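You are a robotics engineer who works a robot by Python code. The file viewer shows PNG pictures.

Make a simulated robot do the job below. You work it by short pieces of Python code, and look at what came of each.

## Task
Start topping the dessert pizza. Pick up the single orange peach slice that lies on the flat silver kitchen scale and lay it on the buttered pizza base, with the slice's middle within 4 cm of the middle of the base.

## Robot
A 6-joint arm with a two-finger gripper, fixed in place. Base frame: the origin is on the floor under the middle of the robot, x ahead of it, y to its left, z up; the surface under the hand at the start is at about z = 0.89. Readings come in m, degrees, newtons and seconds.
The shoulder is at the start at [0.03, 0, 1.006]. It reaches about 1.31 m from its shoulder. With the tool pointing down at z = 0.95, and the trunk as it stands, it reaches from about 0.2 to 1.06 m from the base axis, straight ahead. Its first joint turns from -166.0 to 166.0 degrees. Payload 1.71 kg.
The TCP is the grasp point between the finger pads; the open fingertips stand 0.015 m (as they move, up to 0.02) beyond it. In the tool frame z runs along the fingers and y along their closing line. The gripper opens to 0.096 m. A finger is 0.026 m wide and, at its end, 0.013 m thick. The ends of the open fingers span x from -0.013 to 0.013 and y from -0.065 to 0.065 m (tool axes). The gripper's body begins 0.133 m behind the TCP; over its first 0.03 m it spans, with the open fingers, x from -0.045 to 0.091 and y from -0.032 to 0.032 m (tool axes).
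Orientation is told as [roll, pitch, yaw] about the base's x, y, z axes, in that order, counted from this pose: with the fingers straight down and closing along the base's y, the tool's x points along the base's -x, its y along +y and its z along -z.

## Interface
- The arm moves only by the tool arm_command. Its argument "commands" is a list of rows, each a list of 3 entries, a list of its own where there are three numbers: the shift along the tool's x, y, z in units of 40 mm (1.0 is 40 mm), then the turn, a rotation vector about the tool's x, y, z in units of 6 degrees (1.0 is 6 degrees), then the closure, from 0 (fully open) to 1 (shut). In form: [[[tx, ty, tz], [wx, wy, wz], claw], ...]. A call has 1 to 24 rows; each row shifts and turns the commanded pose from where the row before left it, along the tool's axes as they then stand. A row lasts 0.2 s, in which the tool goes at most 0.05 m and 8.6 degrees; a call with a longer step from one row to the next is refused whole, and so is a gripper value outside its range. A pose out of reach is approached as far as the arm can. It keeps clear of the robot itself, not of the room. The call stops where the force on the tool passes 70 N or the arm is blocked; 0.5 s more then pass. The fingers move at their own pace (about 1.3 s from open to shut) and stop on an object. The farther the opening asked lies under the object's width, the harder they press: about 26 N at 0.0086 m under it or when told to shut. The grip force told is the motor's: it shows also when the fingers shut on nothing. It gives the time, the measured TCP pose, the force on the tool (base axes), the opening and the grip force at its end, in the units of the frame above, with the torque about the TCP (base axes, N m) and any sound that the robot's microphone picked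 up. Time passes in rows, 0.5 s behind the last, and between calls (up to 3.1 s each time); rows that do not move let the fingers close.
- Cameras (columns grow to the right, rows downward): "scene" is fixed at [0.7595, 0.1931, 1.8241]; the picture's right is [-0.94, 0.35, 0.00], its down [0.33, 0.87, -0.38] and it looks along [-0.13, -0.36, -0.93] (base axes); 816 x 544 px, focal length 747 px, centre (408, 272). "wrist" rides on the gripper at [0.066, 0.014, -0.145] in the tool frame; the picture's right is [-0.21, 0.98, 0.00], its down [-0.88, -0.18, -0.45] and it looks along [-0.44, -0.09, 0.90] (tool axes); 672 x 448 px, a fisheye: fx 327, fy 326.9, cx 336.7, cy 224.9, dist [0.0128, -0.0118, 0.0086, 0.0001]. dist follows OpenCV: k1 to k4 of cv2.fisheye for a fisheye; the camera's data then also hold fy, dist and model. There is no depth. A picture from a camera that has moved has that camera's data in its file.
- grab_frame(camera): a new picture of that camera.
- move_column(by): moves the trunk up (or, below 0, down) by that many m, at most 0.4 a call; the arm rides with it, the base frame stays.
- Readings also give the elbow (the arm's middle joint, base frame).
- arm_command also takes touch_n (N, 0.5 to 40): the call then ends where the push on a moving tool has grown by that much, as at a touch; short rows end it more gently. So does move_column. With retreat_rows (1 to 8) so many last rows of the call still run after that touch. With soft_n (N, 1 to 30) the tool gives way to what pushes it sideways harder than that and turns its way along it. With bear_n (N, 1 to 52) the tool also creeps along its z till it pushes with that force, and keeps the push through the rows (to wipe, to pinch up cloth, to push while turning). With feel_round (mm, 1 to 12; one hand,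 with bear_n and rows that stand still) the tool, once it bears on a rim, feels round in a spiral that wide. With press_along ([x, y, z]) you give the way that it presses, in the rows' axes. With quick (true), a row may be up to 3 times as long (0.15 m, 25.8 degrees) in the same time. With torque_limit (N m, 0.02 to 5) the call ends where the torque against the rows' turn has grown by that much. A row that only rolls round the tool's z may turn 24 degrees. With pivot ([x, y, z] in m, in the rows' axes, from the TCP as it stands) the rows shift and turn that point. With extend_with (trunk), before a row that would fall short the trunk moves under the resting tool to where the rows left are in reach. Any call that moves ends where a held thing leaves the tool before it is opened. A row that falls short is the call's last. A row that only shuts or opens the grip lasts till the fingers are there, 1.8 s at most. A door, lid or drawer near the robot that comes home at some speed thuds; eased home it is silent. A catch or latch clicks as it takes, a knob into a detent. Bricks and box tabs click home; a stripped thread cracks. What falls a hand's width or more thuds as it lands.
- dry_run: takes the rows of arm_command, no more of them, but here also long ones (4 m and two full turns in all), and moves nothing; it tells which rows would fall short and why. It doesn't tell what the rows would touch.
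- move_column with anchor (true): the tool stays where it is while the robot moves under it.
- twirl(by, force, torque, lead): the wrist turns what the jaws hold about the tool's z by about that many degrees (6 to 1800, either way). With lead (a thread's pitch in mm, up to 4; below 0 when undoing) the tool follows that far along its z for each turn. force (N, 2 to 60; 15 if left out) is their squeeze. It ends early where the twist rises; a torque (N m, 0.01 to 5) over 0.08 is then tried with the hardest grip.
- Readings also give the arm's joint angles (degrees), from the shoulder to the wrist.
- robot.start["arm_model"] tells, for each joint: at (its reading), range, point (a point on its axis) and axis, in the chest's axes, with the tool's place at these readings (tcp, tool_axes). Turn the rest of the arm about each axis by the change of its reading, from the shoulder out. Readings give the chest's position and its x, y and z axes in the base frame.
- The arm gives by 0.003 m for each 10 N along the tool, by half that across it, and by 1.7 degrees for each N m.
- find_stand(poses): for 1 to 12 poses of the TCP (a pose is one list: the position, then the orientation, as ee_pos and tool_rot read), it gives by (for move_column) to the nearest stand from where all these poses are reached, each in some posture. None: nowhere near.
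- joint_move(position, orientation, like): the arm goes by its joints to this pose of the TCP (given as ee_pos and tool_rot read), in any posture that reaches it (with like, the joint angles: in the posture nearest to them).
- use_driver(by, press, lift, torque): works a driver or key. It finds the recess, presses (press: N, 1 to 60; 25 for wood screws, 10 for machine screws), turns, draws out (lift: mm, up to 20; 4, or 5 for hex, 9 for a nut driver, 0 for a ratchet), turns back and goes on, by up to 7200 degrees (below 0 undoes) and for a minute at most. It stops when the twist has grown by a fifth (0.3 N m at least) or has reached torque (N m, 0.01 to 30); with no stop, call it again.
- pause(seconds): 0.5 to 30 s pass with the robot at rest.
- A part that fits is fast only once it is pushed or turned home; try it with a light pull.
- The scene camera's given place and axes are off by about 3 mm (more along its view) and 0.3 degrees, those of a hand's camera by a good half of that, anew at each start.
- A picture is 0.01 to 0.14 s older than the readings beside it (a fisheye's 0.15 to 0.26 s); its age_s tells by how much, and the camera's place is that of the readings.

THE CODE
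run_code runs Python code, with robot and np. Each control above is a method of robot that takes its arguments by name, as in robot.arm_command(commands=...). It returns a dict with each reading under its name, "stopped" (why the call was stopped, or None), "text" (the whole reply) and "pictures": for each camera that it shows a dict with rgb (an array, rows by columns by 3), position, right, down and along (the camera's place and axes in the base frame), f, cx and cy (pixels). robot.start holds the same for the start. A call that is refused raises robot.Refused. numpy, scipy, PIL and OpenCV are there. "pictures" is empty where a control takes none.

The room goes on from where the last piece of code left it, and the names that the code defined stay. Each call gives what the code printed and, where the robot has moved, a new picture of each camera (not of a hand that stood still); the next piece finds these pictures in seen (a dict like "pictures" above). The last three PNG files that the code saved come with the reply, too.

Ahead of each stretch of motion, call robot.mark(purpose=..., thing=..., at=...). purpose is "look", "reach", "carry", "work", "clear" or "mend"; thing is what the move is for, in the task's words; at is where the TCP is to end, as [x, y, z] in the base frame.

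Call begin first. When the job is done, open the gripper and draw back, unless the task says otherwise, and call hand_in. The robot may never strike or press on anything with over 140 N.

Request:
begin()

```text
The code runs in /workdir/runs/start0.
time: 0.0
ee_pos: [0.5033, 0.1216, 1.1104]
tool_rot: [0.1, 0.0, 0.0]
force: [0.0, -0.3, -0.3]
torque: [0.02, -0.01, 0.02]
width: 0.0962
finger_force: 0.0
joint angles: [-15.1, -8.4, 0.0, 106.2, -0.2, 89.2, 15.1]
elbow: [-0.0438, -0.0199, 1.4999]
trunk travel left (down, up): [-0.173, 0.217]
chest position: [0.0156, 0.0007, 1.0064]
chest axes: [[0.9999, -0.0002, -0.0156], [0.0002, 1.0, 0.0], [0.0156, 0.0, 0.9999]]
at 0 s; pictures: scene, wrist
```

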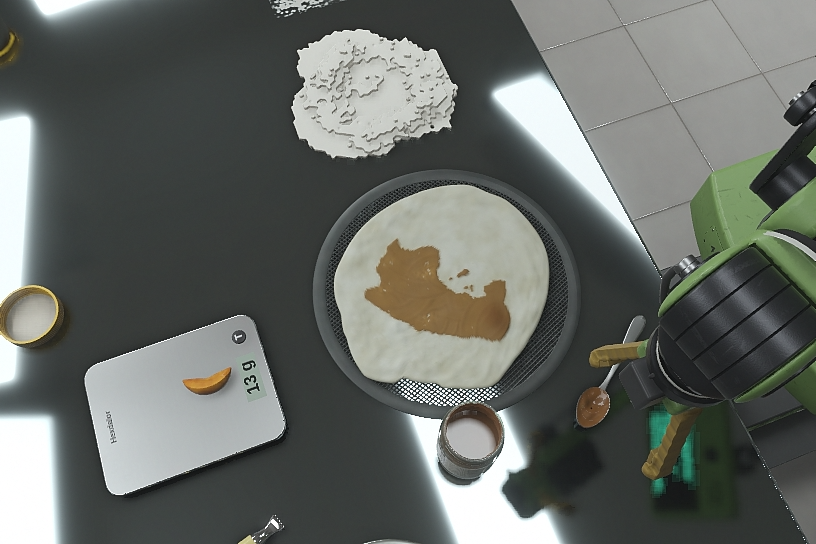

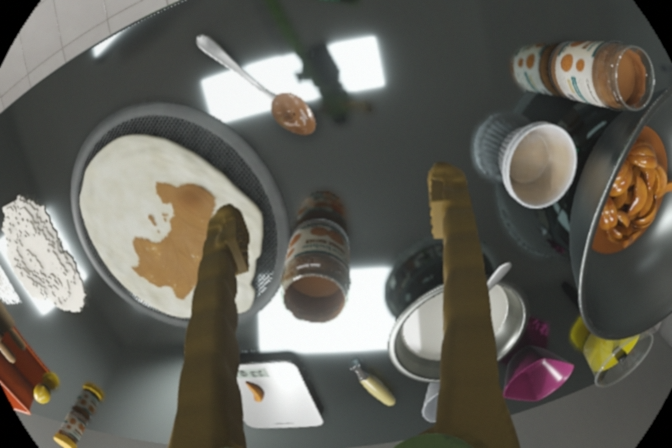

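```python
import cv2
from PIL import Image
from scipy.spatial.transform import Rotation as R
S=robot.start
print({k:v for k,v in S.items() if k not in('pictures','text')})
for n,p in S['pictures'].items(): print(n,{k:v for k,v in p.items() if k!='rgb'})
def crop(p,box,s,name):
    im=Image.fromarray(p['rgb']).crop(box); im=im.resize((im.width*s,im.height*s),Image.BICUBIC); im.save(name)
crop(S['pictures']['scene'],(160,340,280,420),8,'a.png')
crop(S['pictures']['wrist'],(220,350,340,440),8,'b.png')
crop(S['pictures']['scene'],(300,160,600,490),3,'c.png')
```

```text
{'stopped': None, 'time': 0.0, 'ee_pos': [0.5033, 0.1216, 1.1104], 'tool_rot': [0.1, 0.0, 0.0], 'force': [0.0, -0.3, -0.3], 'torque': [0.02, -0.01, 0.02], 'width': 0.0962, 'finger_force': 0.0, 'joint angles': [-15.1, -8.4, 0.0, 106.2, -0.2, 89.2, 15.1], 'elbow': [-0.0438, -0.0199, 1.4999], 'trunk travel left (down, up)': [-0.173, 0.217], 'chest position': [0.0156, 0.0007, 1.0064], 'chest axes': [[0.9999, -0.0002, -0.0156], [0.0002, 1.0, 0.0], [0.0156, 0.0, 0.9999]], 'arm_model': {'at': [-15.1, -8.45, 0.0, 106.24, -0.19, 89.19, 15.1], 'range': [[-164.0, 164.0], [-52.0, 84.0], [0.0, 0.0], [28.0, 167.0], [-164.0, 164.0], [-115.0, 115.0], [-172.0, 172.0]], 'point': [[0.0171, 0.0, -0.1773], [0.0143, 0.0, 0.0006], [-0.0092, -0.0058, 0.1484], [-0.0641, -0.0191, 0.4933], [0.365, 0.0961, 0.3711], [0.4615, 0.1221, 0.3726], [0.4634, 0.1222, 0.3076]], 'axis': [[0.0156, 0.0, -0.9999], [0.0, 0.0, 0.0], [0.0, 0.0, 0.0], [0.0, 0.0, 0.0], [0.9654, 0.2605, 0.015], [-0.2604, 0.9655, -0.0074], [0.0301, 0.0004, -0.9996]], 'slides': [False, False, False, False, False, False, False], 'tcp': [0.4691, 0.1222, 0.1207], 'tool_axes': [[-0.9996, 0.0001, -0.0301], [0.0001, 1.0, 0.0004], [0.0301, 0.0004, -0.9996]]}}
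scene {'position': array([0.7595, 0.1931, 1.8241]), 'right': array([-0.9362,  0.3515,  0.    ]), 'down': array([ 0.3252,  0.8661, -0.3797]), 'along': array([-0.1335, -0.3555, -0.9251]), 'f': 747.3, 'cx': 408.0, 'cy': 272.0, 'age_s': 0.115}
wrist {'position': array([0.4393, 0.1371, 1.2567]), 'right': array([2.061e-01, 9.785e-01, 7.000e-04]), 'down': array([ 0.877 , -0.185 ,  0.4435]), 'along': array([ 0.4341, -0.0907, -0.8963]), 'f': 327.0, 'cx': 336.7, 'cy': 224.9, 'fy': 326.9, 'dist': array([ 0.0128, -0.0118,  0.0086,  0.0001]), 'model': 'fisheye', 'age_s': 0.234}
at 0 s; pictures: a.png, b.png, c.png
```

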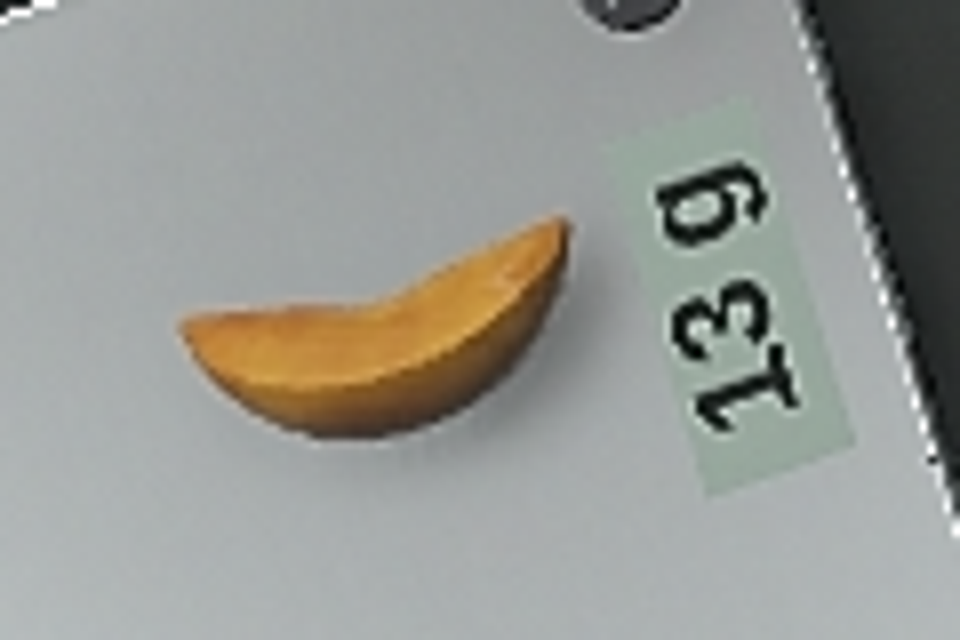

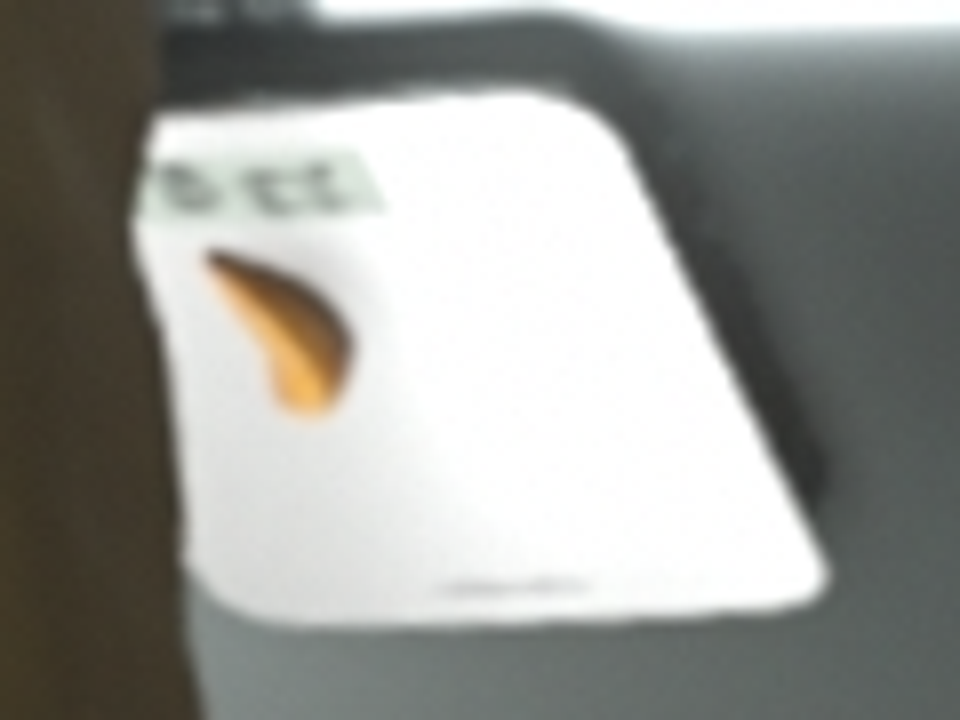

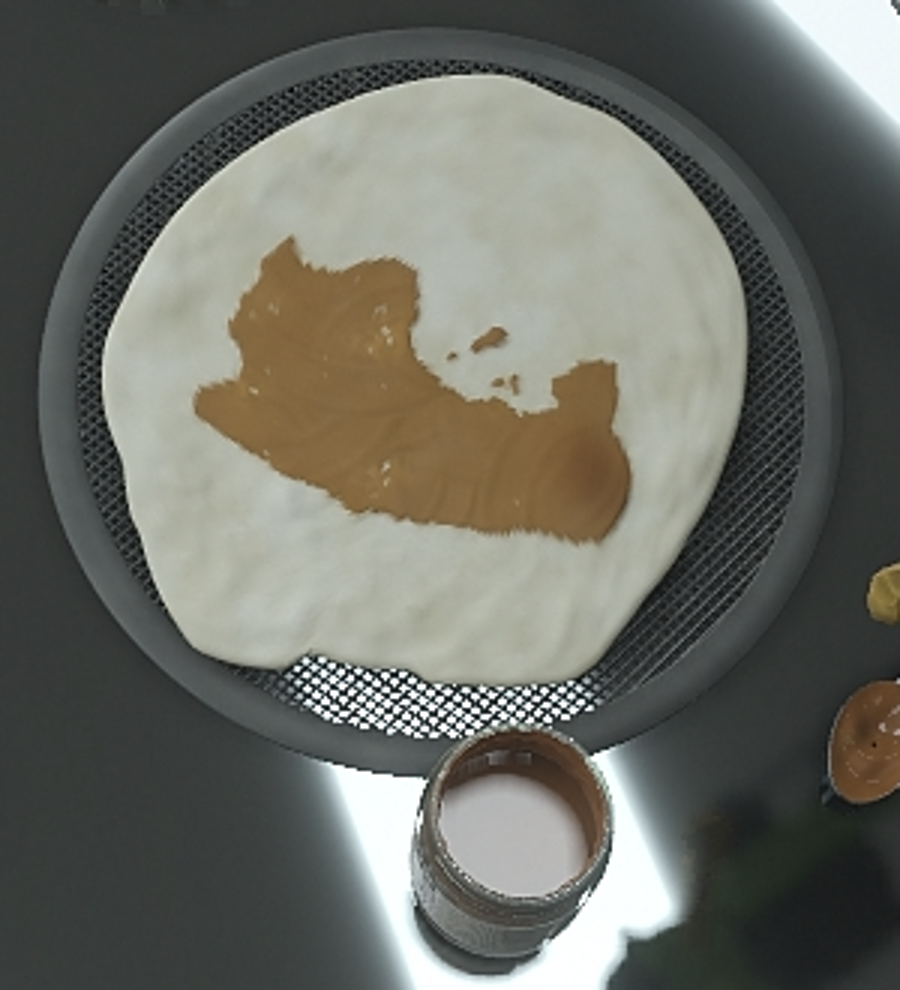

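```python
def ray(p,u,v):
    if p.get('model')=='fisheye':
        K=np.array([[p['f'],0,p['cx']],[0,p['fy'],p['cy']],[0,0,1]])
        x,y=cv2.fisheye.undistortPoints(np.array([[[u,v]]],float),K,np.array(p['dist'],float))[0,0]
    else: x,y=(u-p['cx'])/p['f'],(v-p['cy'])/p['f']
    d=p['along']+x*p['right']+y*p['down']; return np.array(p['position']),d/np.linalg.norm(d)
def onz(p,u,v,z):
    o,d=ray(p,u,v); return o+d*(z-o[2])/d[2]
def tri(*rs):
    A=sum(np.eye(3)-np.outer(d,d) for o,d in rs); b=sum((np.eye(3)-np.outer(d,d))@o for o,d in rs)
    x=np.linalg.solve(A,b); return x.round(4),[round(float(np.linalg.norm(np.cross(x-o,d))),4) for o,d in rs]
def proj(p,X):
    q=np.array(X)-p['position']; c=np.array([q@p['right'],q@p['down'],q@p['along']])
    if p.get('model')=='fisheye':
        r=np.hypot(c[0],c[1]); th=np.arctan2(r,c[2]); k=p['dist']; td=th*(1+k[0]*th**2+k[1]*th**4+k[2]*th**6+k[3]*th**8)
        return np.array([p['cx']+p['f']*td*c[0]/r,p['cy']+p['fy']*td*c[1]/r])
    return np.array([p['cx']+p['f']*c[0]/c[2],p['cy']+p['f']*c[1]/c[2]])
sc=S['pictures']['scene']; w0=S['pictures']['wrist']
print('near tip',tri(ray(sc,160+567/8,340+217/8),ray(w0,220+206/8,350+255/8)))
print('disp corner',tri(ray(sc,160+706/8,340+497/8),ray(w0,220+389/8,350+213/8)))
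print('disp corner2',tri(ray(sc,160+856/8,340+445/8),ray(w0,220+364/8,350+151/8)))
print('spot',tri(ray(sc,300+490/3,160+339/3),ray(w0,153,220)))
print('butter corner',tri(ray(sc,300+197/3,160+400/3),ray(w0,181,299)))
print('spoon end',tri(ray(sc,641,317),ray(w0,198,37)))
print('jar top',tri(ray(sc,300+518/3,160+812/3),ray(w0,315,296)))
print('finger',tri(ray(sc,592,359),ray(w0,228,208)),tri(ray(sc,650,473),ray(w0,446,168)))
for z in (0.9,0.91,0.92,0.93):
    print(z,[onz(sc,160+u/8,340+v/8,z).round(4) for u,v in [(180,327),(567,217),(380,305),(385,378),(390,435)]])
rgb=sc['rgb'].astype(int)
m=((rgb[...,0]>100)&(rgb[...,0]-rgb[...,2]>1)).astype(np.uint8)
m=cv2.morphologyEx(m,cv2.MORPH_OPEN,np.ones((5,5)))
poly=np.array([(480,73),(520,80),(620,120),(690,190),(735,260),(748,330),(738,420),(715,490),(670,570),(610,650),(570,680),(470,686),(400,670),(310,653),(275,668),(205,655),(165,610),(130,510),(120,450),(102,380),(125,300),(190,200),(280,128),(390,87)])/3+[300,160]
P=np.array([onz(sc,u,v,0.9)[:2] for u,v in poly],np.float32)
M=cv2.moments(P); print('base',M['m10']/M['m00'],M['m01']/M['m00'],P.min(0),P.max(0))
```

```text
near tip (array([ 0.8805, -0.1185,  0.9098]), [0.003, 0.003])
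disp corner (array([ 0.8725, -0.0702,  0.907 ]), [0.0044, 0.0044])
disp corner2 (array([ 0.8485, -0.0682,  0.9087]), [0.0032, 0.0032])
spot (array([ 0.5554, -0.1375,  0.8989]), [0.0028, 0.0028])
butter corner (array([ 0.6879, -0.1559,  0.8989]), [0.0025, 0.0025])
spoon end (array([ 3.572e-01, -4.000e-04,  8.911e-01]), [0.0037, 0.0037])
jar top (array([0.6395, 0.0748, 0.9965]), [0.0021, 0.0021])
finger (array([0.5041, 0.058 , 1.0718]), [0.0049, 0.0049]) (array([0.5042, 0.1884, 1.0754]), [0.0018, 0.0018])
0.9 [array([ 0.9446, -0.123 ,  0.9   ]), array([ 0.8827, -0.1188,  0.9   ]), array([ 0.9142, -0.1154,  0.9   ]), array([ 0.9164, -0.1037,  0.9   ]), array([ 0.918 , -0.0946,  0.9   ])]
0.91 [array([ 0.9426, -0.1196,  0.91  ]), array([ 0.8814, -0.1154,  0.91  ]), array([ 0.9125, -0.112 ,  0.91  ]), array([ 0.9147, -0.1005,  0.91  ]), array([ 0.9163, -0.0915,  0.91  ])]
0.92 [array([ 0.9406, -0.1162,  0.92  ]), array([ 0.88  , -0.1121,  0.92  ]), array([ 0.9108, -0.1087,  0.92  ]), array([ 0.913 , -0.0973,  0.92  ]), array([ 0.9146, -0.0884,  0.92  ])]
0.93 [array([ 0.9386, -0.1128,  0.93  ]), array([ 0.8787, -0.1087,  0.93  ]), array([ 0.9092, -0.1054,  0.93  ]), array([ 0.9113, -0.0941,  0.93  ]), array([ 0.9129, -0.0853,  0.93  ])]
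base 0.5877538987572638 -0.1302962567885507 [ 0.43923092 -0.2688273 ] [0.73347735 0.02015576]
at 0 s; pictures: none, as the robot has not moved
```

```python
from PIL import ImageDraw
def cropm(p,box,s,name,pts=()):
    im=Image.fromarray(p['rgb']).crop(box); im=im.resize((im.width*s,im.height*s),Image.BICUBIC)
    d=ImageDraw.Draw(im)
    for X in pts:
        u,v=(proj(p,X)-box[:2])*s; d.ellipse((u-3,v-3,u+3,v+3),outline='red',fill='red')
    im.save(name)
R0=np.array([[-1,0,0],[0,1,0],[0,0,-1.]])
def Rt(rpy): return R.from_euler('xyz',rpy,degrees=True).as_matrix()@R0
def tips(r):
    Rm=Rt(r['tool_rot']); w=r['width']/2
    return [np.array(r['ee_pos'])+Rm@np.array([x,s*y,z]) for s in(-1,1) for x,y,z in[(-.013,w,.015),(.013,w,.015),(-.013,w+.015,.015),(.013,w+.015,.015),(0,w,0)]]
cropm(sc,(570,310,730,490),5,'a.png',tips(S))
cropm(w0,(170,130,520,340),3,'b.png',tips(S))
print(robot.find_stand(poses=[[0.913,-0.104,0.925,0,0,0],[0.913,-0.104,1.03,0,0,0],[0.588,-0.13,0.92,0,0,0]])['text'])
def rows_to(r,pos,rpy,claw):
    Rm=Rt(r['tool_rot']); d=Rm.T@(np.array(pos)-r['ee_pos'])/0.04
    w=R.from_matrix(Rm.T@Rt(rpy)).as_rotvec(degrees=True)/6
    return [list(map(float,d)),list(map(float,w)),claw]
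print(robot.dry_run(commands=[rows_to(S,[0.905,-0.104,1.02],[0,0,0],0.4),[[0,0,0.095/0.04],[0,0,0],0.4]])['text'])
```

```text
by: 0.2
every row is in reach
at 0 s; pictures: scene, wrist, a.png, b.png
```

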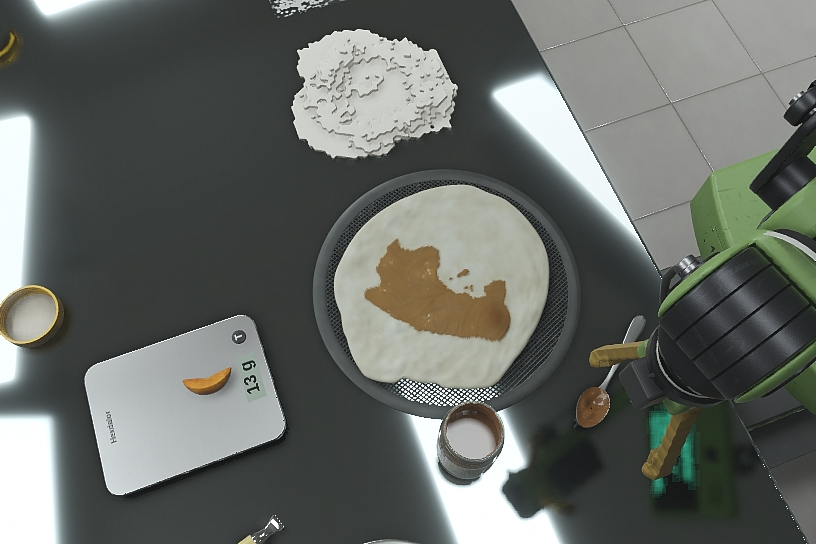

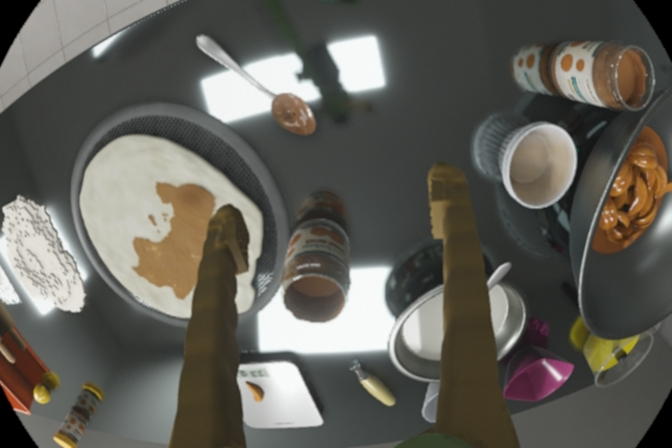

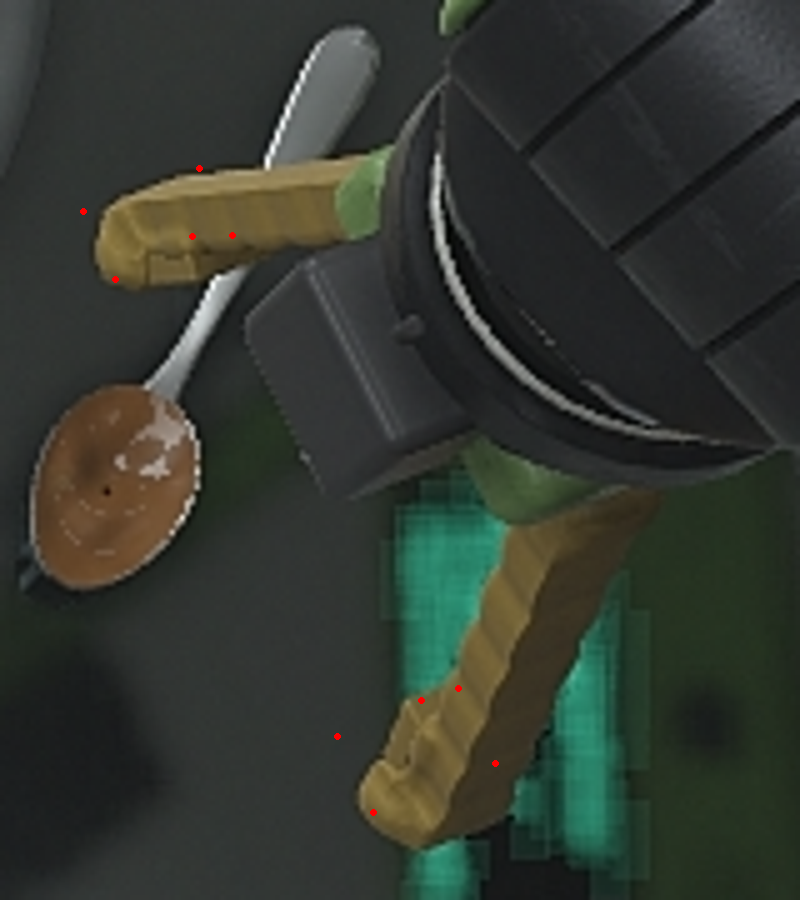

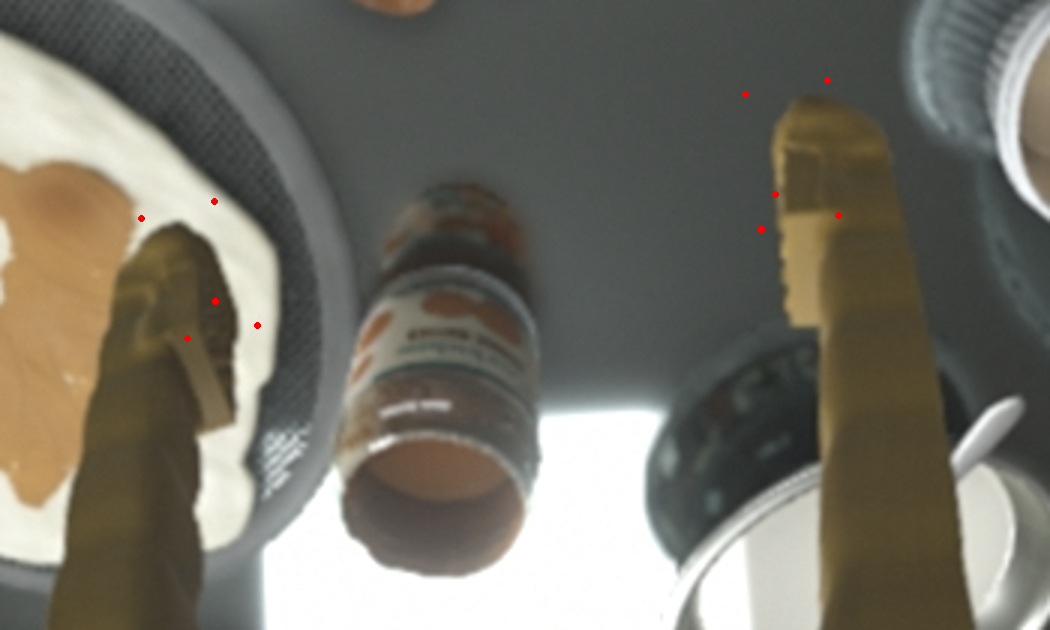

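```python
for p in [[0.913,-0.104,0.925,0,0,0],[0.913,-0.104,1.03,0,0,0],[0.588,-0.13,0.92,0,0,0],[0.588,-0.13,1.0,0,0,0]]:
    print(p,robot.find_stand(poses=[p])['text'])
def path_rows(r,pts):
    rows=[];cur=dict(ee_pos=np.array(r['ee_pos']),tool_rot=r['tool_rot'])
    for pos,rpy,c in pts:
        rows.append(rows_to(cur,pos,rpy,c)); cur=dict(ee_pos=np.array(pos),tool_rot=rpy)
    return rows
z=[0,0,0]
print(robot.dry_run(commands=path_rows(S,[([0.905,-0.104,1.02],z,.4),([0.913,-0.104,0.92],z,.4),([0.9,-0.104,0.99],z,.4),([0.6,-0.13,0.98],z,.4),([0.588,-0.13,0.91],z,.4),([0.588,-0.13,1.05],z,.4)]))['text'])
```

```text
[0.913, -0.104, 0.925, 0, 0, 0] by: 0.1
[0.913, -0.104, 1.03, 0, 0, 0] by: 0.2
[0.588, -0.13, 0.92, 0, 0, 0] by: 0.0
[0.588, -0.13, 1.0, 0, 0, 0] by: 0.0
every row is in reach
at 0 s; pictures: scene, wrist
```

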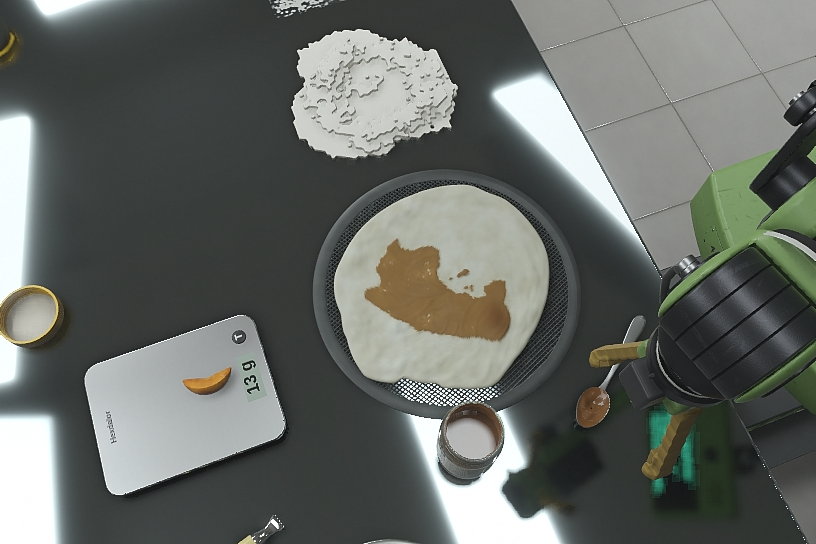

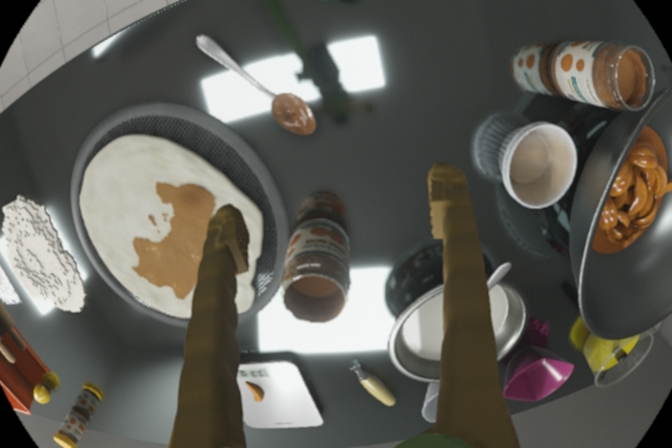

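```python
from scipy.spatial.transform import Slerp
def bez(ctrl,n,ease=True):
    ctrl=np.array(ctrl,float); ts=np.linspace(0,1,400)
    def b(t):
        c=ctrl.copy()
        while len(c)>1: c=c[:-1]*(1-t)+c[1:]*t
        return c[0]
    C=np.array([b(t) for t in ts]); L=np.r_[0,np.cumsum(np.linalg.norm(np.diff(C,axis=0),axis=1))]
    u=np.arange(1,n+1)/n; s=(1-np.cos(np.pi*u))/2 if ease else u
    return np.array([np.interp(s*L[-1],L,C[:,i]) for i in range(3)]).T,s
def plan(r,ctrl,rpy,c0,c1,n):
    P,s=bez([r['ee_pos']]+list(ctrl),n); a=np.array(r['tool_rot'],float)
    rows=path_rows(r,[(p,list(a+(np.array(rpy)-a)*t),float(c0+(c1-c0)*t)) for p,t in zip(P,s)])
    print('max step',max(np.linalg.norm(x[0]) for x in rows)*0.04)
    return rows
goal=[0.911,-0.105,0.98]
rows=plan(S,[[0.72,-0.02,1.12],[0.90,-0.10,1.08],goal],[0,0,-4],0,0.4,19)
robot.mark(purpose='reach',thing='peach slice',at=goal)
r=robot.arm_command(commands=rows); print(r['text'])
```

```text
max step 0.04251790005432289
time: 4.8
ee_pos: [0.9107, -0.1067, 0.9824]
tool_rot: [0.1, 0.0, -3.7]
force: [-0.2, -0.7, 0.0]
torque: [-0.01, -0.01, 0.01]
width: 0.0598
finger_force: 0.0
joint angles: [7.0, 40.8, 0.0, 107.0, 0.2, 89.1, -3.2]
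elbow: [0.3545, -0.0378, 1.3846]
joints allow a turn about the tool's z of: [170.0, -170.0]
trunk travel left (down, up): [-0.173, 0.217]
chest position: [0.0157, 0.0007, 1.0064]
chest axes: [[0.9999, -0.0001, -0.0157], [0.0001, 1.0, -0.0001], [0.0157, 0.0001, 0.9999]]
at 5 s; pictures: scene, wrist
```

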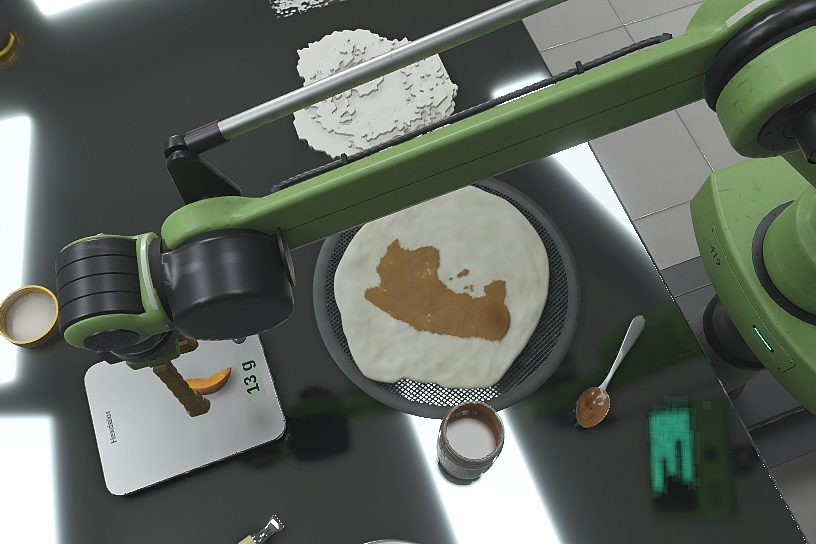

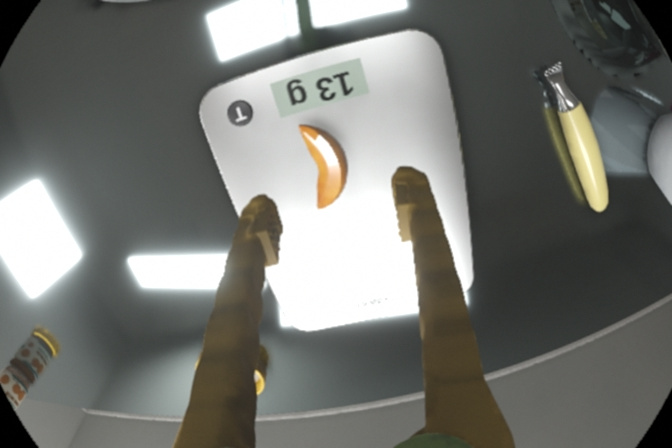

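```python
w1=seen['wrist']; s1=seen['scene']
print({k:v for k,v in w1.items() if k!='rgb'})
Rm=Rt(r['tool_rot'])
cropm(w1,(210,40,390,220),6,'a.png',[[0.9107,-0.1067,z] for z in (0.91,0.92,0.93)])
cropm(sc,(170,310,290,420),9,'b.png')
cropm(s1,(130,320,290,440),6,'c.png',tips(r))
```

```text
{'position': array([ 0.8467, -0.0861,  1.1275]), 'right': array([0.2696, 0.963 , 0.0033]), 'down': array([ 0.8628, -0.2431,  0.4434]), 'along': array([ 0.4278, -0.1166, -0.8964]), 'f': 327.0, 'cx': 336.7, 'cy': 224.9, 'fy': 326.9, 'dist': array([ 0.0128, -0.0118,  0.0086,  0.0001]), 'model': 'fisheye', 'age_s': 0.233}
at 5 s; pictures: a.png, b.png, c.png
```

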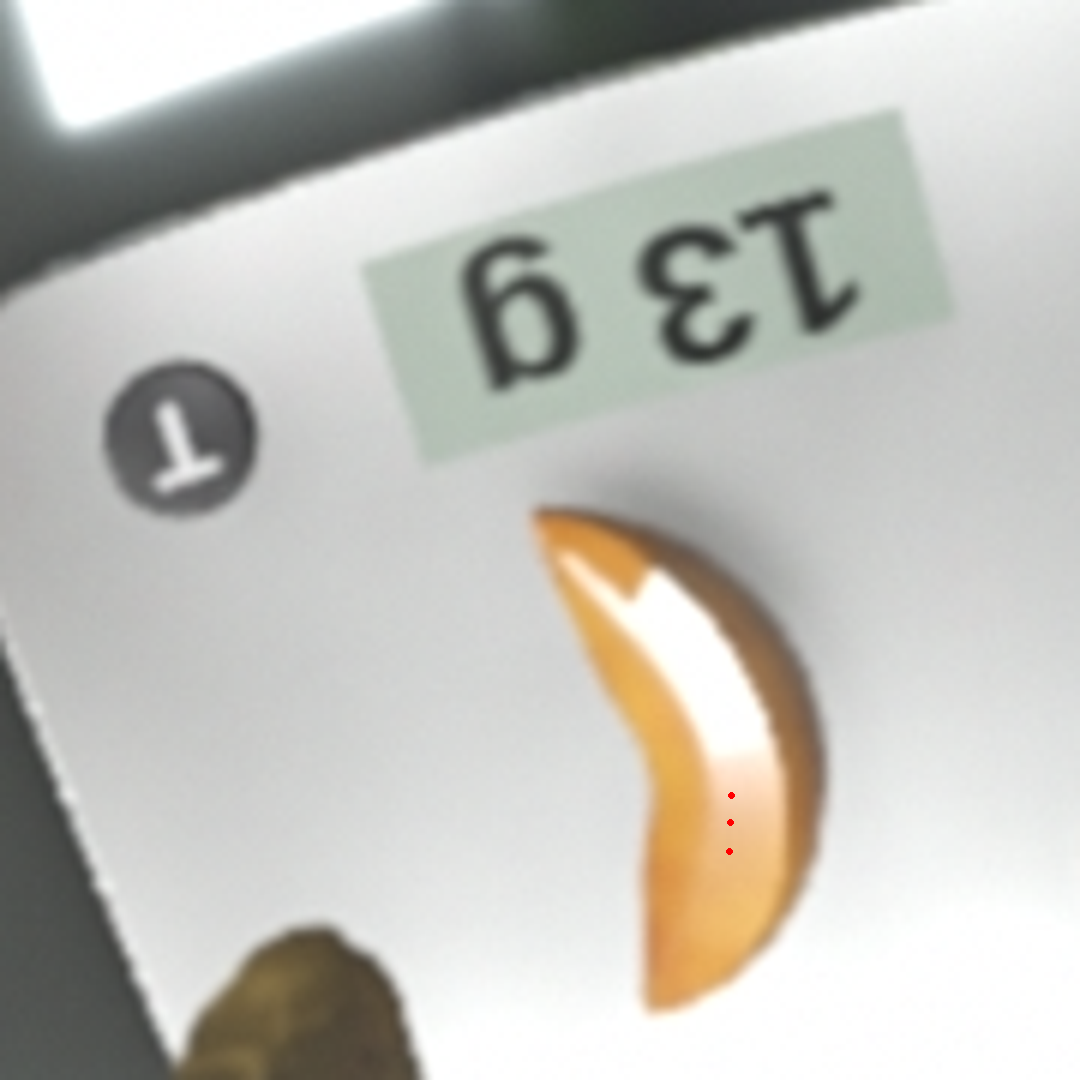

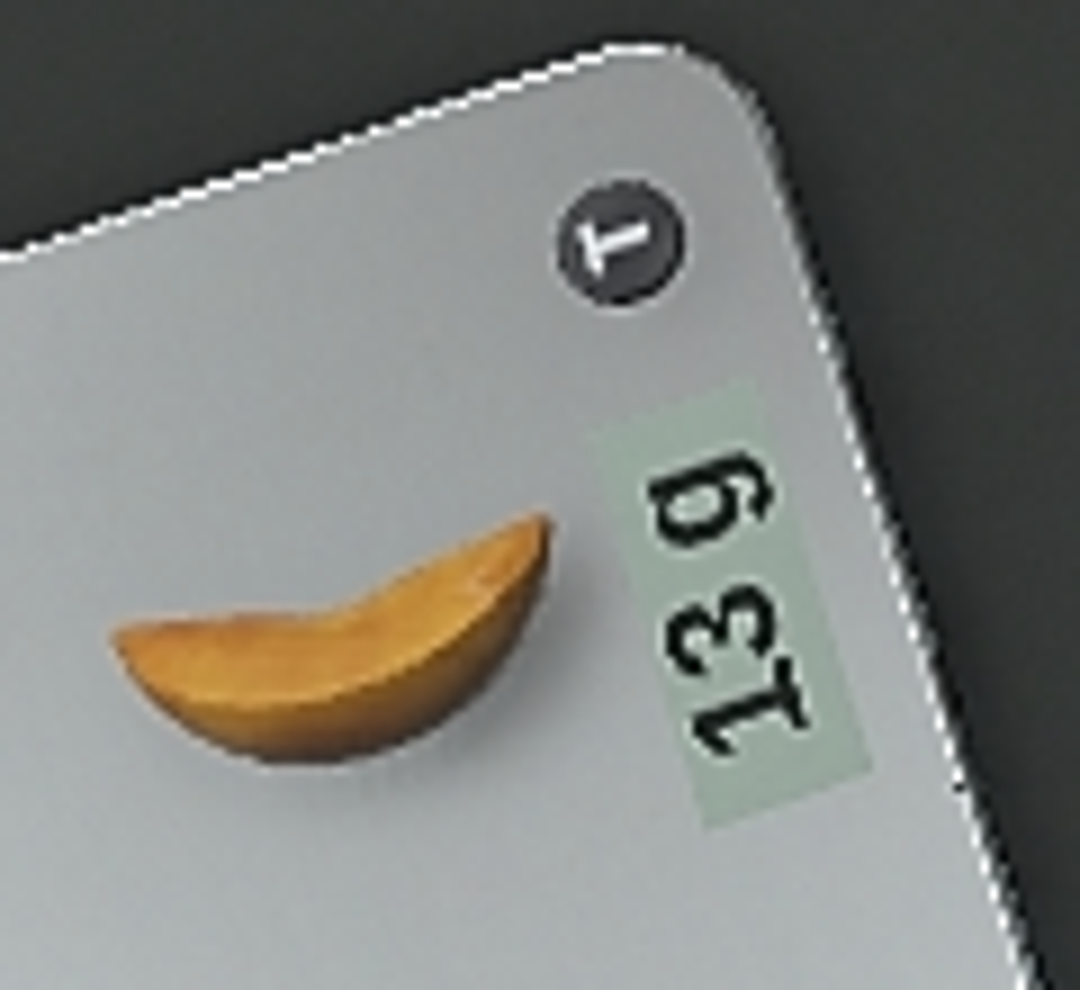

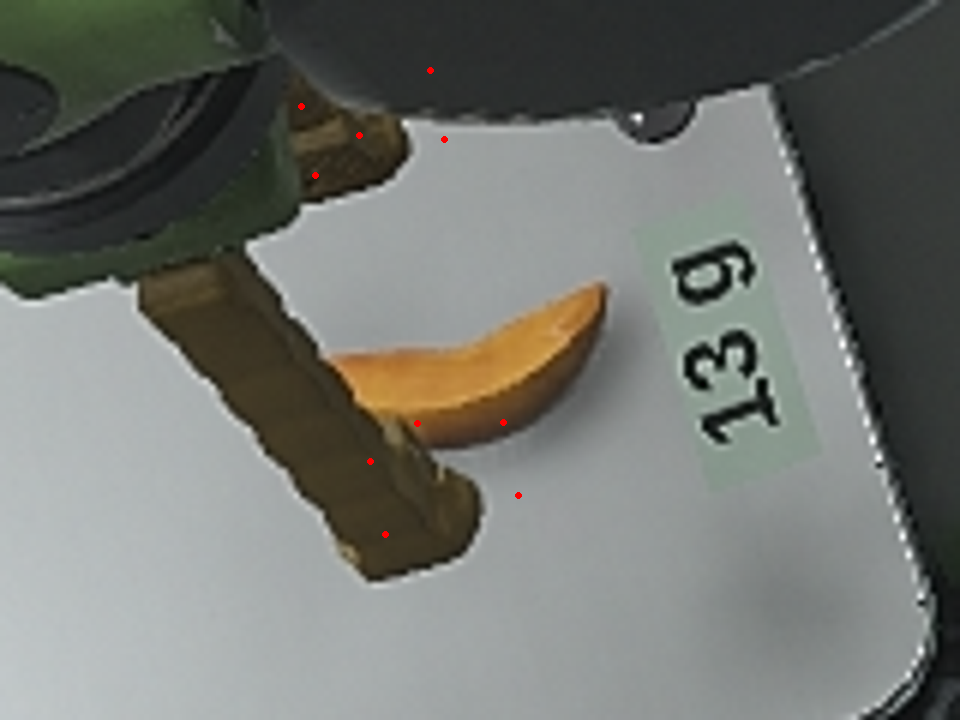

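```python
A=lambda u,v:ray(w1,210+u/6,40+v/6)
B=lambda u,v:ray(sc,170+u/9,310+v/9)
C=lambda u,v:ray(w0,220+u/8,350+v/8)
F={'d1':((361,264),(750,376),None),'d2':((900,108),(875,768),(364,151)),'d3':((954,318),(706,830),(389,213)),'d4':((428,468),(587,433),None),'T':((181,438),(621,242),None),'tipn':((535,512),(548,513),(206,255)),'tipf':((652,1010),(110,637),None)}
for k,(a,b,c) in F.items():
    print(k,'w1+sc',tri(A(*a),B(*b)), ('w1+w0',tri(A(*a),C(*c))) if c else '')
for zz in (0.91,0.92):
  print(zz,[onz(w1,210+u/6,40+v/6,zz).round(4) for u,v in [(535,512),(652,1010),(650,790),(826,770),(785,790)]])
```

```text
d1 w1+sc (array([ 0.8442, -0.122 ,  0.9271]), [0.0047, 0.0047]) 
d2 w1+sc (array([ 0.8446, -0.0666,  0.9094]), [0.0046, 0.0046]) ('w1+w0', (array([ 0.8407, -0.0682,  0.9152]), [0.0005, 0.0005]))
d3 w1+sc (array([ 0.8693, -0.0673,  0.9026]), [0.0046, 0.0046]) ('w1+w0', (array([ 0.8634, -0.0695,  0.9148]), [0.0008, 0.0008]))
d4 w1+sc (array([ 0.8694, -0.1285,  0.9029]), [0.0047, 0.0047]) 
T w1+sc (array([ 0.8531, -0.1346,  0.9611]), [0.0042, 0.0042]) 
tipn w1+sc (array([ 0.8786, -0.1202,  0.8968]), [0.0044, 0.0044]) ('w1+w0', (array([ 0.872 , -0.1172,  0.9165]), [0.0003, 0.0003]))
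tipf w1+sc (array([ 0.9487, -0.1303,  0.8761]), [0.0014, 0.0014]) 
0.91 [array([ 0.8726, -0.1185,  0.91  ]), array([ 0.934 , -0.1234,  0.91  ]), array([ 0.9074, -0.1155,  0.91  ]), array([ 0.9106, -0.0954,  0.91  ]), array([ 0.9117, -0.1006,  0.91  ])]
0.92 [array([ 0.8714, -0.117 ,  0.92  ]), array([ 0.93  , -0.1216,  0.92  ]), array([ 0.9046, -0.1142,  0.92  ]), array([ 0.9077, -0.0949,  0.92  ]), array([ 0.9087, -0.0999,  0.92  ])]
at 5 s; pictures: none, as the robot has not moved
```

```python
cropm(w0,(330,345,420,420),10,'a.png')
cropm(w1,(510,50,630,230),5,'b.png')
cropm(w0,(70,110,290,330),5,'c.png')
```

```text
at 5 s; pictures: a.png, b.png, c.png
```

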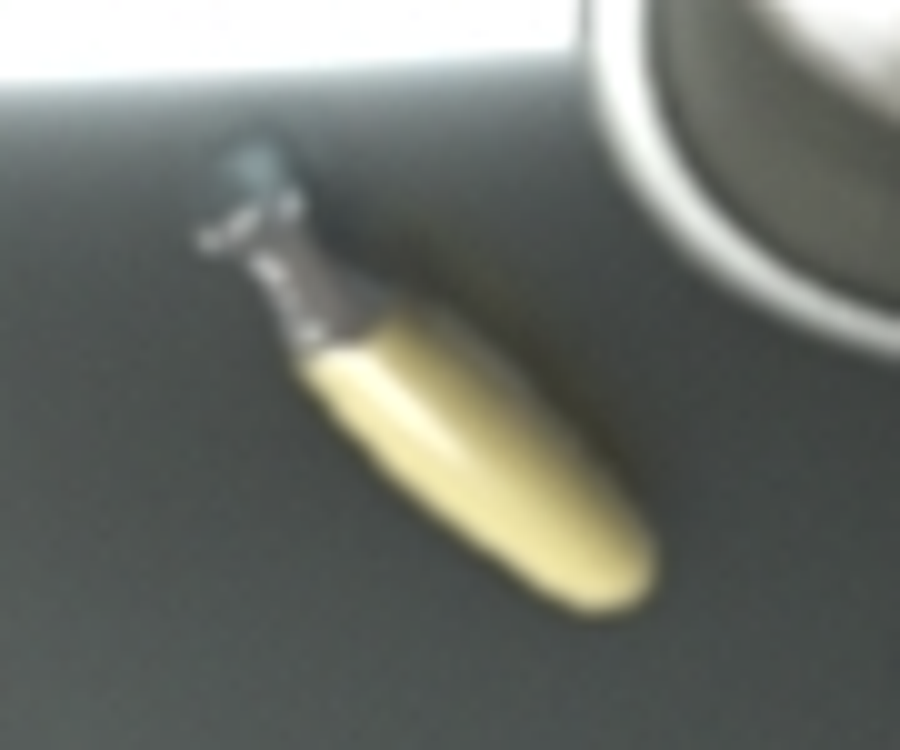

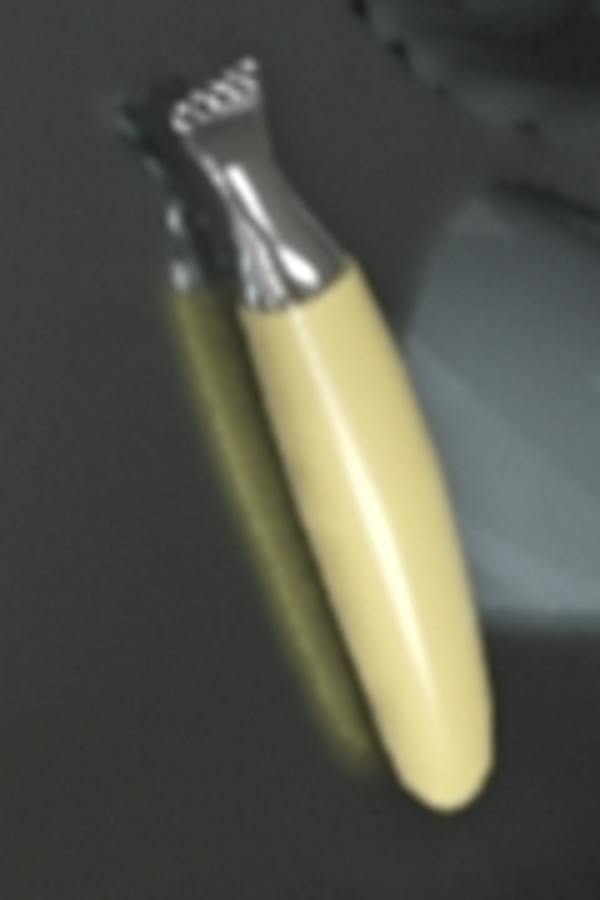

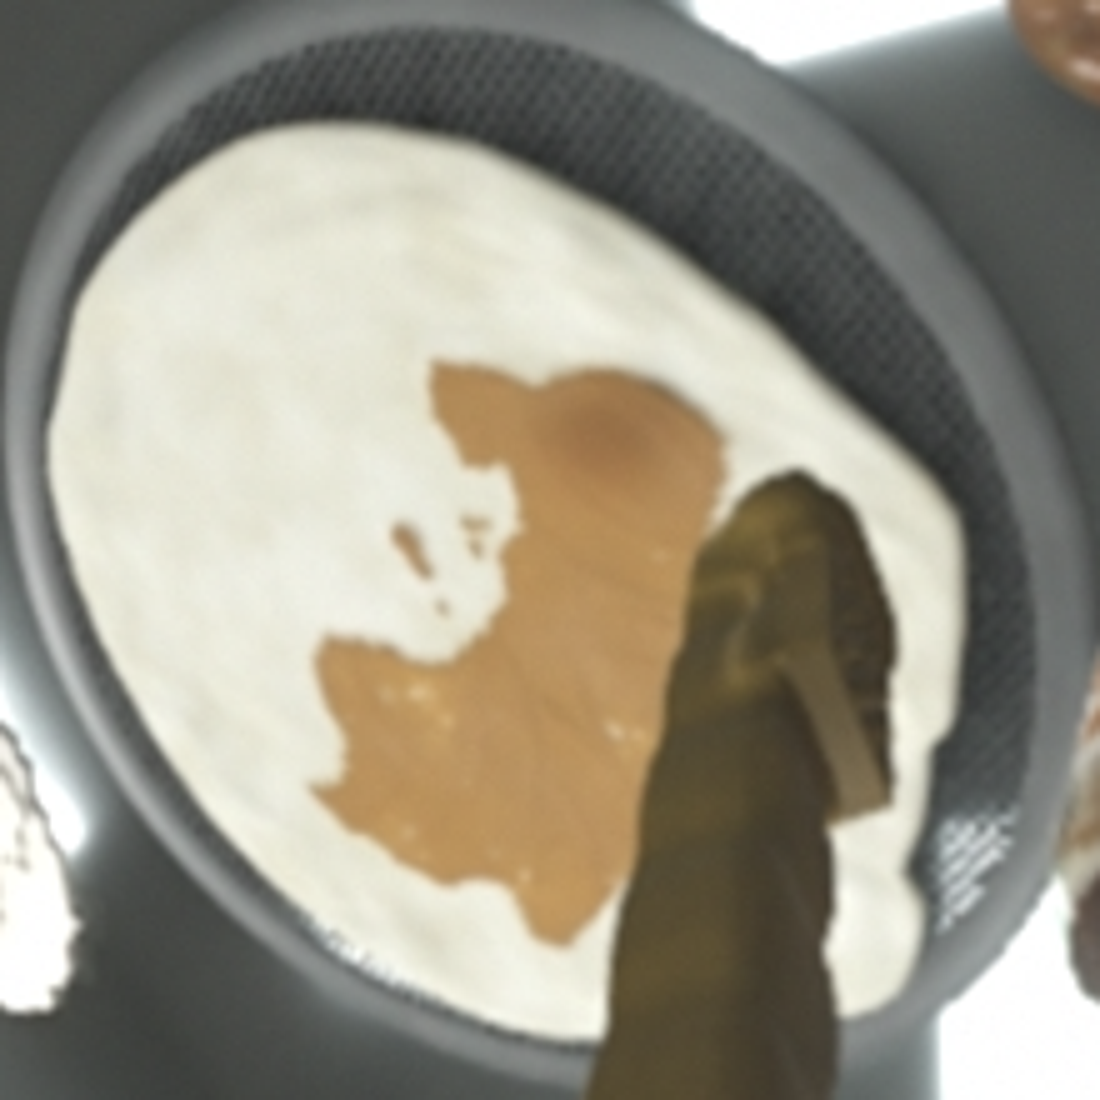

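```python
from scipy.optimize import least_squares
obs={}
for k,(a,b,c) in F.items():
    obs[k]=[('w1',210+a[0]/6,40+a[1]/6),('sc',170+b[0]/9,310+b[1]/9)]+([('w0',220+c[0]/8,350+c[1]/8)] if c else [])
for k,(a,b) in {'p1':((490,339),(411,549)),'p2':((452,356),(443,607)),'p3':((614,362),(433,362)),'p4':((291,236),(310,790)),'p5':((253,390),(523,876)),'p6':((386,466),(616,732))}.items():
    obs[k]=[('sc',300+a[0]/3,160+a[1]/3),('w0',70+b[0]/5,110+b[1]/5)]
obs['z1']=[('w0',330+20.5,345+24),('w1',510+177/5,50+122/5),('sc',274,516.5)]
obs['z2']=[('w0',330+29.3,345+19.7),('w1',510+254/5,50+65/5),('sc',282.5,527)]
obs['sp']=[('sc',641,316.5),('w0',197.5,37)]
cams={'sc':sc,'w0':w0,'w1':w1}
def adj(p,e):
    M=np.array([p['right'],p['down'],p['along']]).T; M2=M@R.from_rotvec(e[3:]).as_matrix()
    q=dict(p); q.update(position=p['position']+M@e[:3],right=M2[:,0],down=M2[:,1],along=M2[:,2]); return q
keys=list(obs); X0=np.array([tri(*[ray(cams[c],u,v) for c,u,v in obs[k]])[0] for k in keys])
def res(x):
    cs={'sc':adj(sc,x[:6]),'w0':adj(w0,x[6:12]),'w1':adj(w1,x[6:12]+x[12:18])}; X=dict(zip(keys,x[18:].reshape(-1,3)))
    o=[x[:3]/[.003,.003,.005],x[3:6]/np.radians(.3),x[6:9]/.0017,x[9:12]/np.radians(.17),x[12:15]/.0007,x[15:18]/np.radians(.1)]
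    for k in keys:
        for c,u,v in obs[k]: o.append((proj(cs[c],X[k])-[u,v])/(2 if k in('tipf','sp') else 0.6))
    zs=np.array([X[k][2] for k in('d1','d2','d3','d4','T')]); o.append((zs-zs.mean())/.0005)
    o.append([(X['tipf'][2]-X['tipn'][2])/.003])
    return np.concatenate(o)
sol=least_squares(res,np.r_[np.zeros(18),X0.ravel()],x_scale=0.003); x=sol.x
sd=np.sqrt(np.diag(np.linalg.inv(sol.jac.T@sol.jac)))
print(sol.cost,x[:18].round(4))
for k,X,s in zip(keys,x[18:].reshape(-1,3),sd[18:].reshape(-1,3)): print(k,X.round(4),s.round(4))
scA=adj(sc,x[:6]); w1A=adj(w1,x[6:12]+x[12:18]); E=x[:18].copy()
for zz in (0.915,0.925):
  print(zz,[onz(w1A,210+u/6,40+v/6,zz).round(4) for u,v in [(535,512),(652,1010),(650,790),(826,770),(785,790)]])
P=np.array([onz(scA,u,v,0.9)[:2] for u,v in poly],np.float32)
M=cv2.moments(P); print('base',M['m10']/M['m00'],M['m01']/M['m00'])
```

```text
7.913040045519822 [ 0.0016 -0.0015  0.0066  0.0039  0.0032  0.0002  0.0007  0.0008 -0.0002
  0.0009  0.0002  0.0005  0.0001  0.0003  0.     -0.0004 -0.      0.0007]
d1 [ 0.8413 -0.127   0.9145] [0.0019 0.0019 0.0023]
d2 [ 0.8413 -0.0677  0.9146] [0.0019 0.0019 0.0023]
d3 [ 0.8647 -0.0681  0.9144] [0.0019 0.0019 0.0023]
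d4 [ 0.8649 -0.127   0.9145] [0.0019 0.0019 0.0023]
T [ 0.8529 -0.1523  0.9145] [0.0019 0.002  0.0023]
tipn [ 0.8729 -0.117   0.9162] [0.0019 0.0019 0.0026]
tipf [ 0.933  -0.1218  0.916 ] [0.0026 0.0024 0.0039]
p1 [ 0.5522 -0.1368  0.9044] [0.0019 0.0024 0.003 ]
p2 [ 0.5708 -0.1355  0.9034] [0.002  0.0024 0.0029]
p3 [ 0.5055 -0.1073  0.904 ] [0.0019 0.0025 0.0033]
p4 [ 0.6172 -0.2143  0.9048] [0.002  0.0024 0.0028]
p5 [ 0.6581 -0.1513  0.9044] [0.002  0.0022 0.0027]
p6 [ 0.6167 -0.0977  0.9049] [0.002  0.0022 0.0027]
z1 [0.8754 0.0696 0.906 ] [0.0019 0.002  0.0022]
z2 [0.8683 0.0852 0.9071] [0.0019 0.002  0.0022]
sp [ 0.3556 -0.0019  0.8946] [0.005  0.0052 0.0141]
0.915 [array([ 0.8731, -0.1171,  0.915 ]), array([ 0.9332, -0.122 ,  0.915 ]), array([ 0.9071, -0.1143,  0.915 ]), array([ 0.9103, -0.0945,  0.915 ]), array([ 0.9113, -0.0996,  0.915 ])]
0.925 [array([ 0.8719, -0.1156,  0.925 ]), array([ 0.9292, -0.1202,  0.925 ]), array([ 0.9044, -0.1129,  0.925 ]), array([ 0.9074, -0.0941,  0.925 ]), array([ 0.9083, -0.0989,  0.925 ])]
base 0.5812648318009913 -0.13418240698682327
at 5 s; pictures: none, as the robot has not moved
```

```python
goal=[0.9045,-0.105,0.935]
rows=plan(r,[[0.9045,-0.105,0.965],goal],[0,0,-4.5],0.4,0.48,8)
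robot.mark(purpose='reach',thing='peach slice',at=goal)
r=robot.arm_command(commands=rows,touch_n=3); print(r['text'])
```

```text
max step 0.009196305354686539
time: 7.5
ee_pos: [0.9044, -0.1028, 0.9347]
tool_rot: [0.1, 0.1, -4.8]
force: [-0.3, -0.4, -0.3]
torque: [0.0, 0.02, -0.03]
width: 0.0505
finger_force: 0.1
joint angles: [6.9, 42.3, 0.0, 112.3, 0.2, 89.2, -2.2]
elbow: [0.3617, -0.0392, 1.3757]
joints allow a turn about the tool's z of: [170.0, -170.0]
trunk travel left (down, up): [-0.173, 0.217]
chest position: [0.0159, 0.0007, 1.0064]
chest axes: [[0.9999, -0.0001, -0.0159], [0.0001, 1.0, 0.0], [0.0159, 0.0, 0.9999]]
at 8 s; pictures: scene, wrist
```

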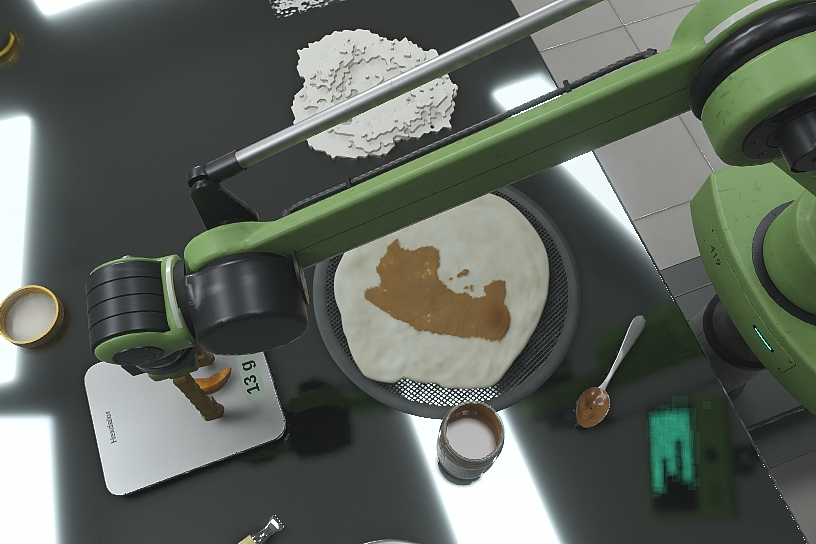

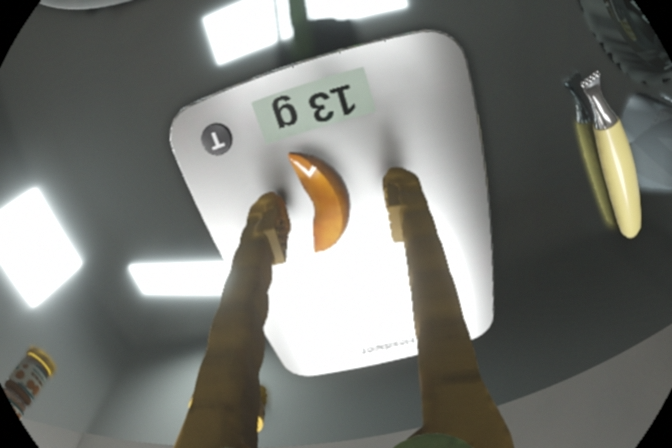

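```python
w2=seen['wrist']; s2=seen['scene']; w2A=adj(w2,E[6:12])
XX=dict(zip(keys,x[18:].reshape(-1,3)))
cropm(w2A,(190,55,440,275),4,'a.png',[XX[k] for k in F]+tips(r))
cropm(adj(s2,E[:6]),(160,330,280,440),8,'b.png',tips(r))
```

```text
at 8 s; pictures: a.png, b.png
```

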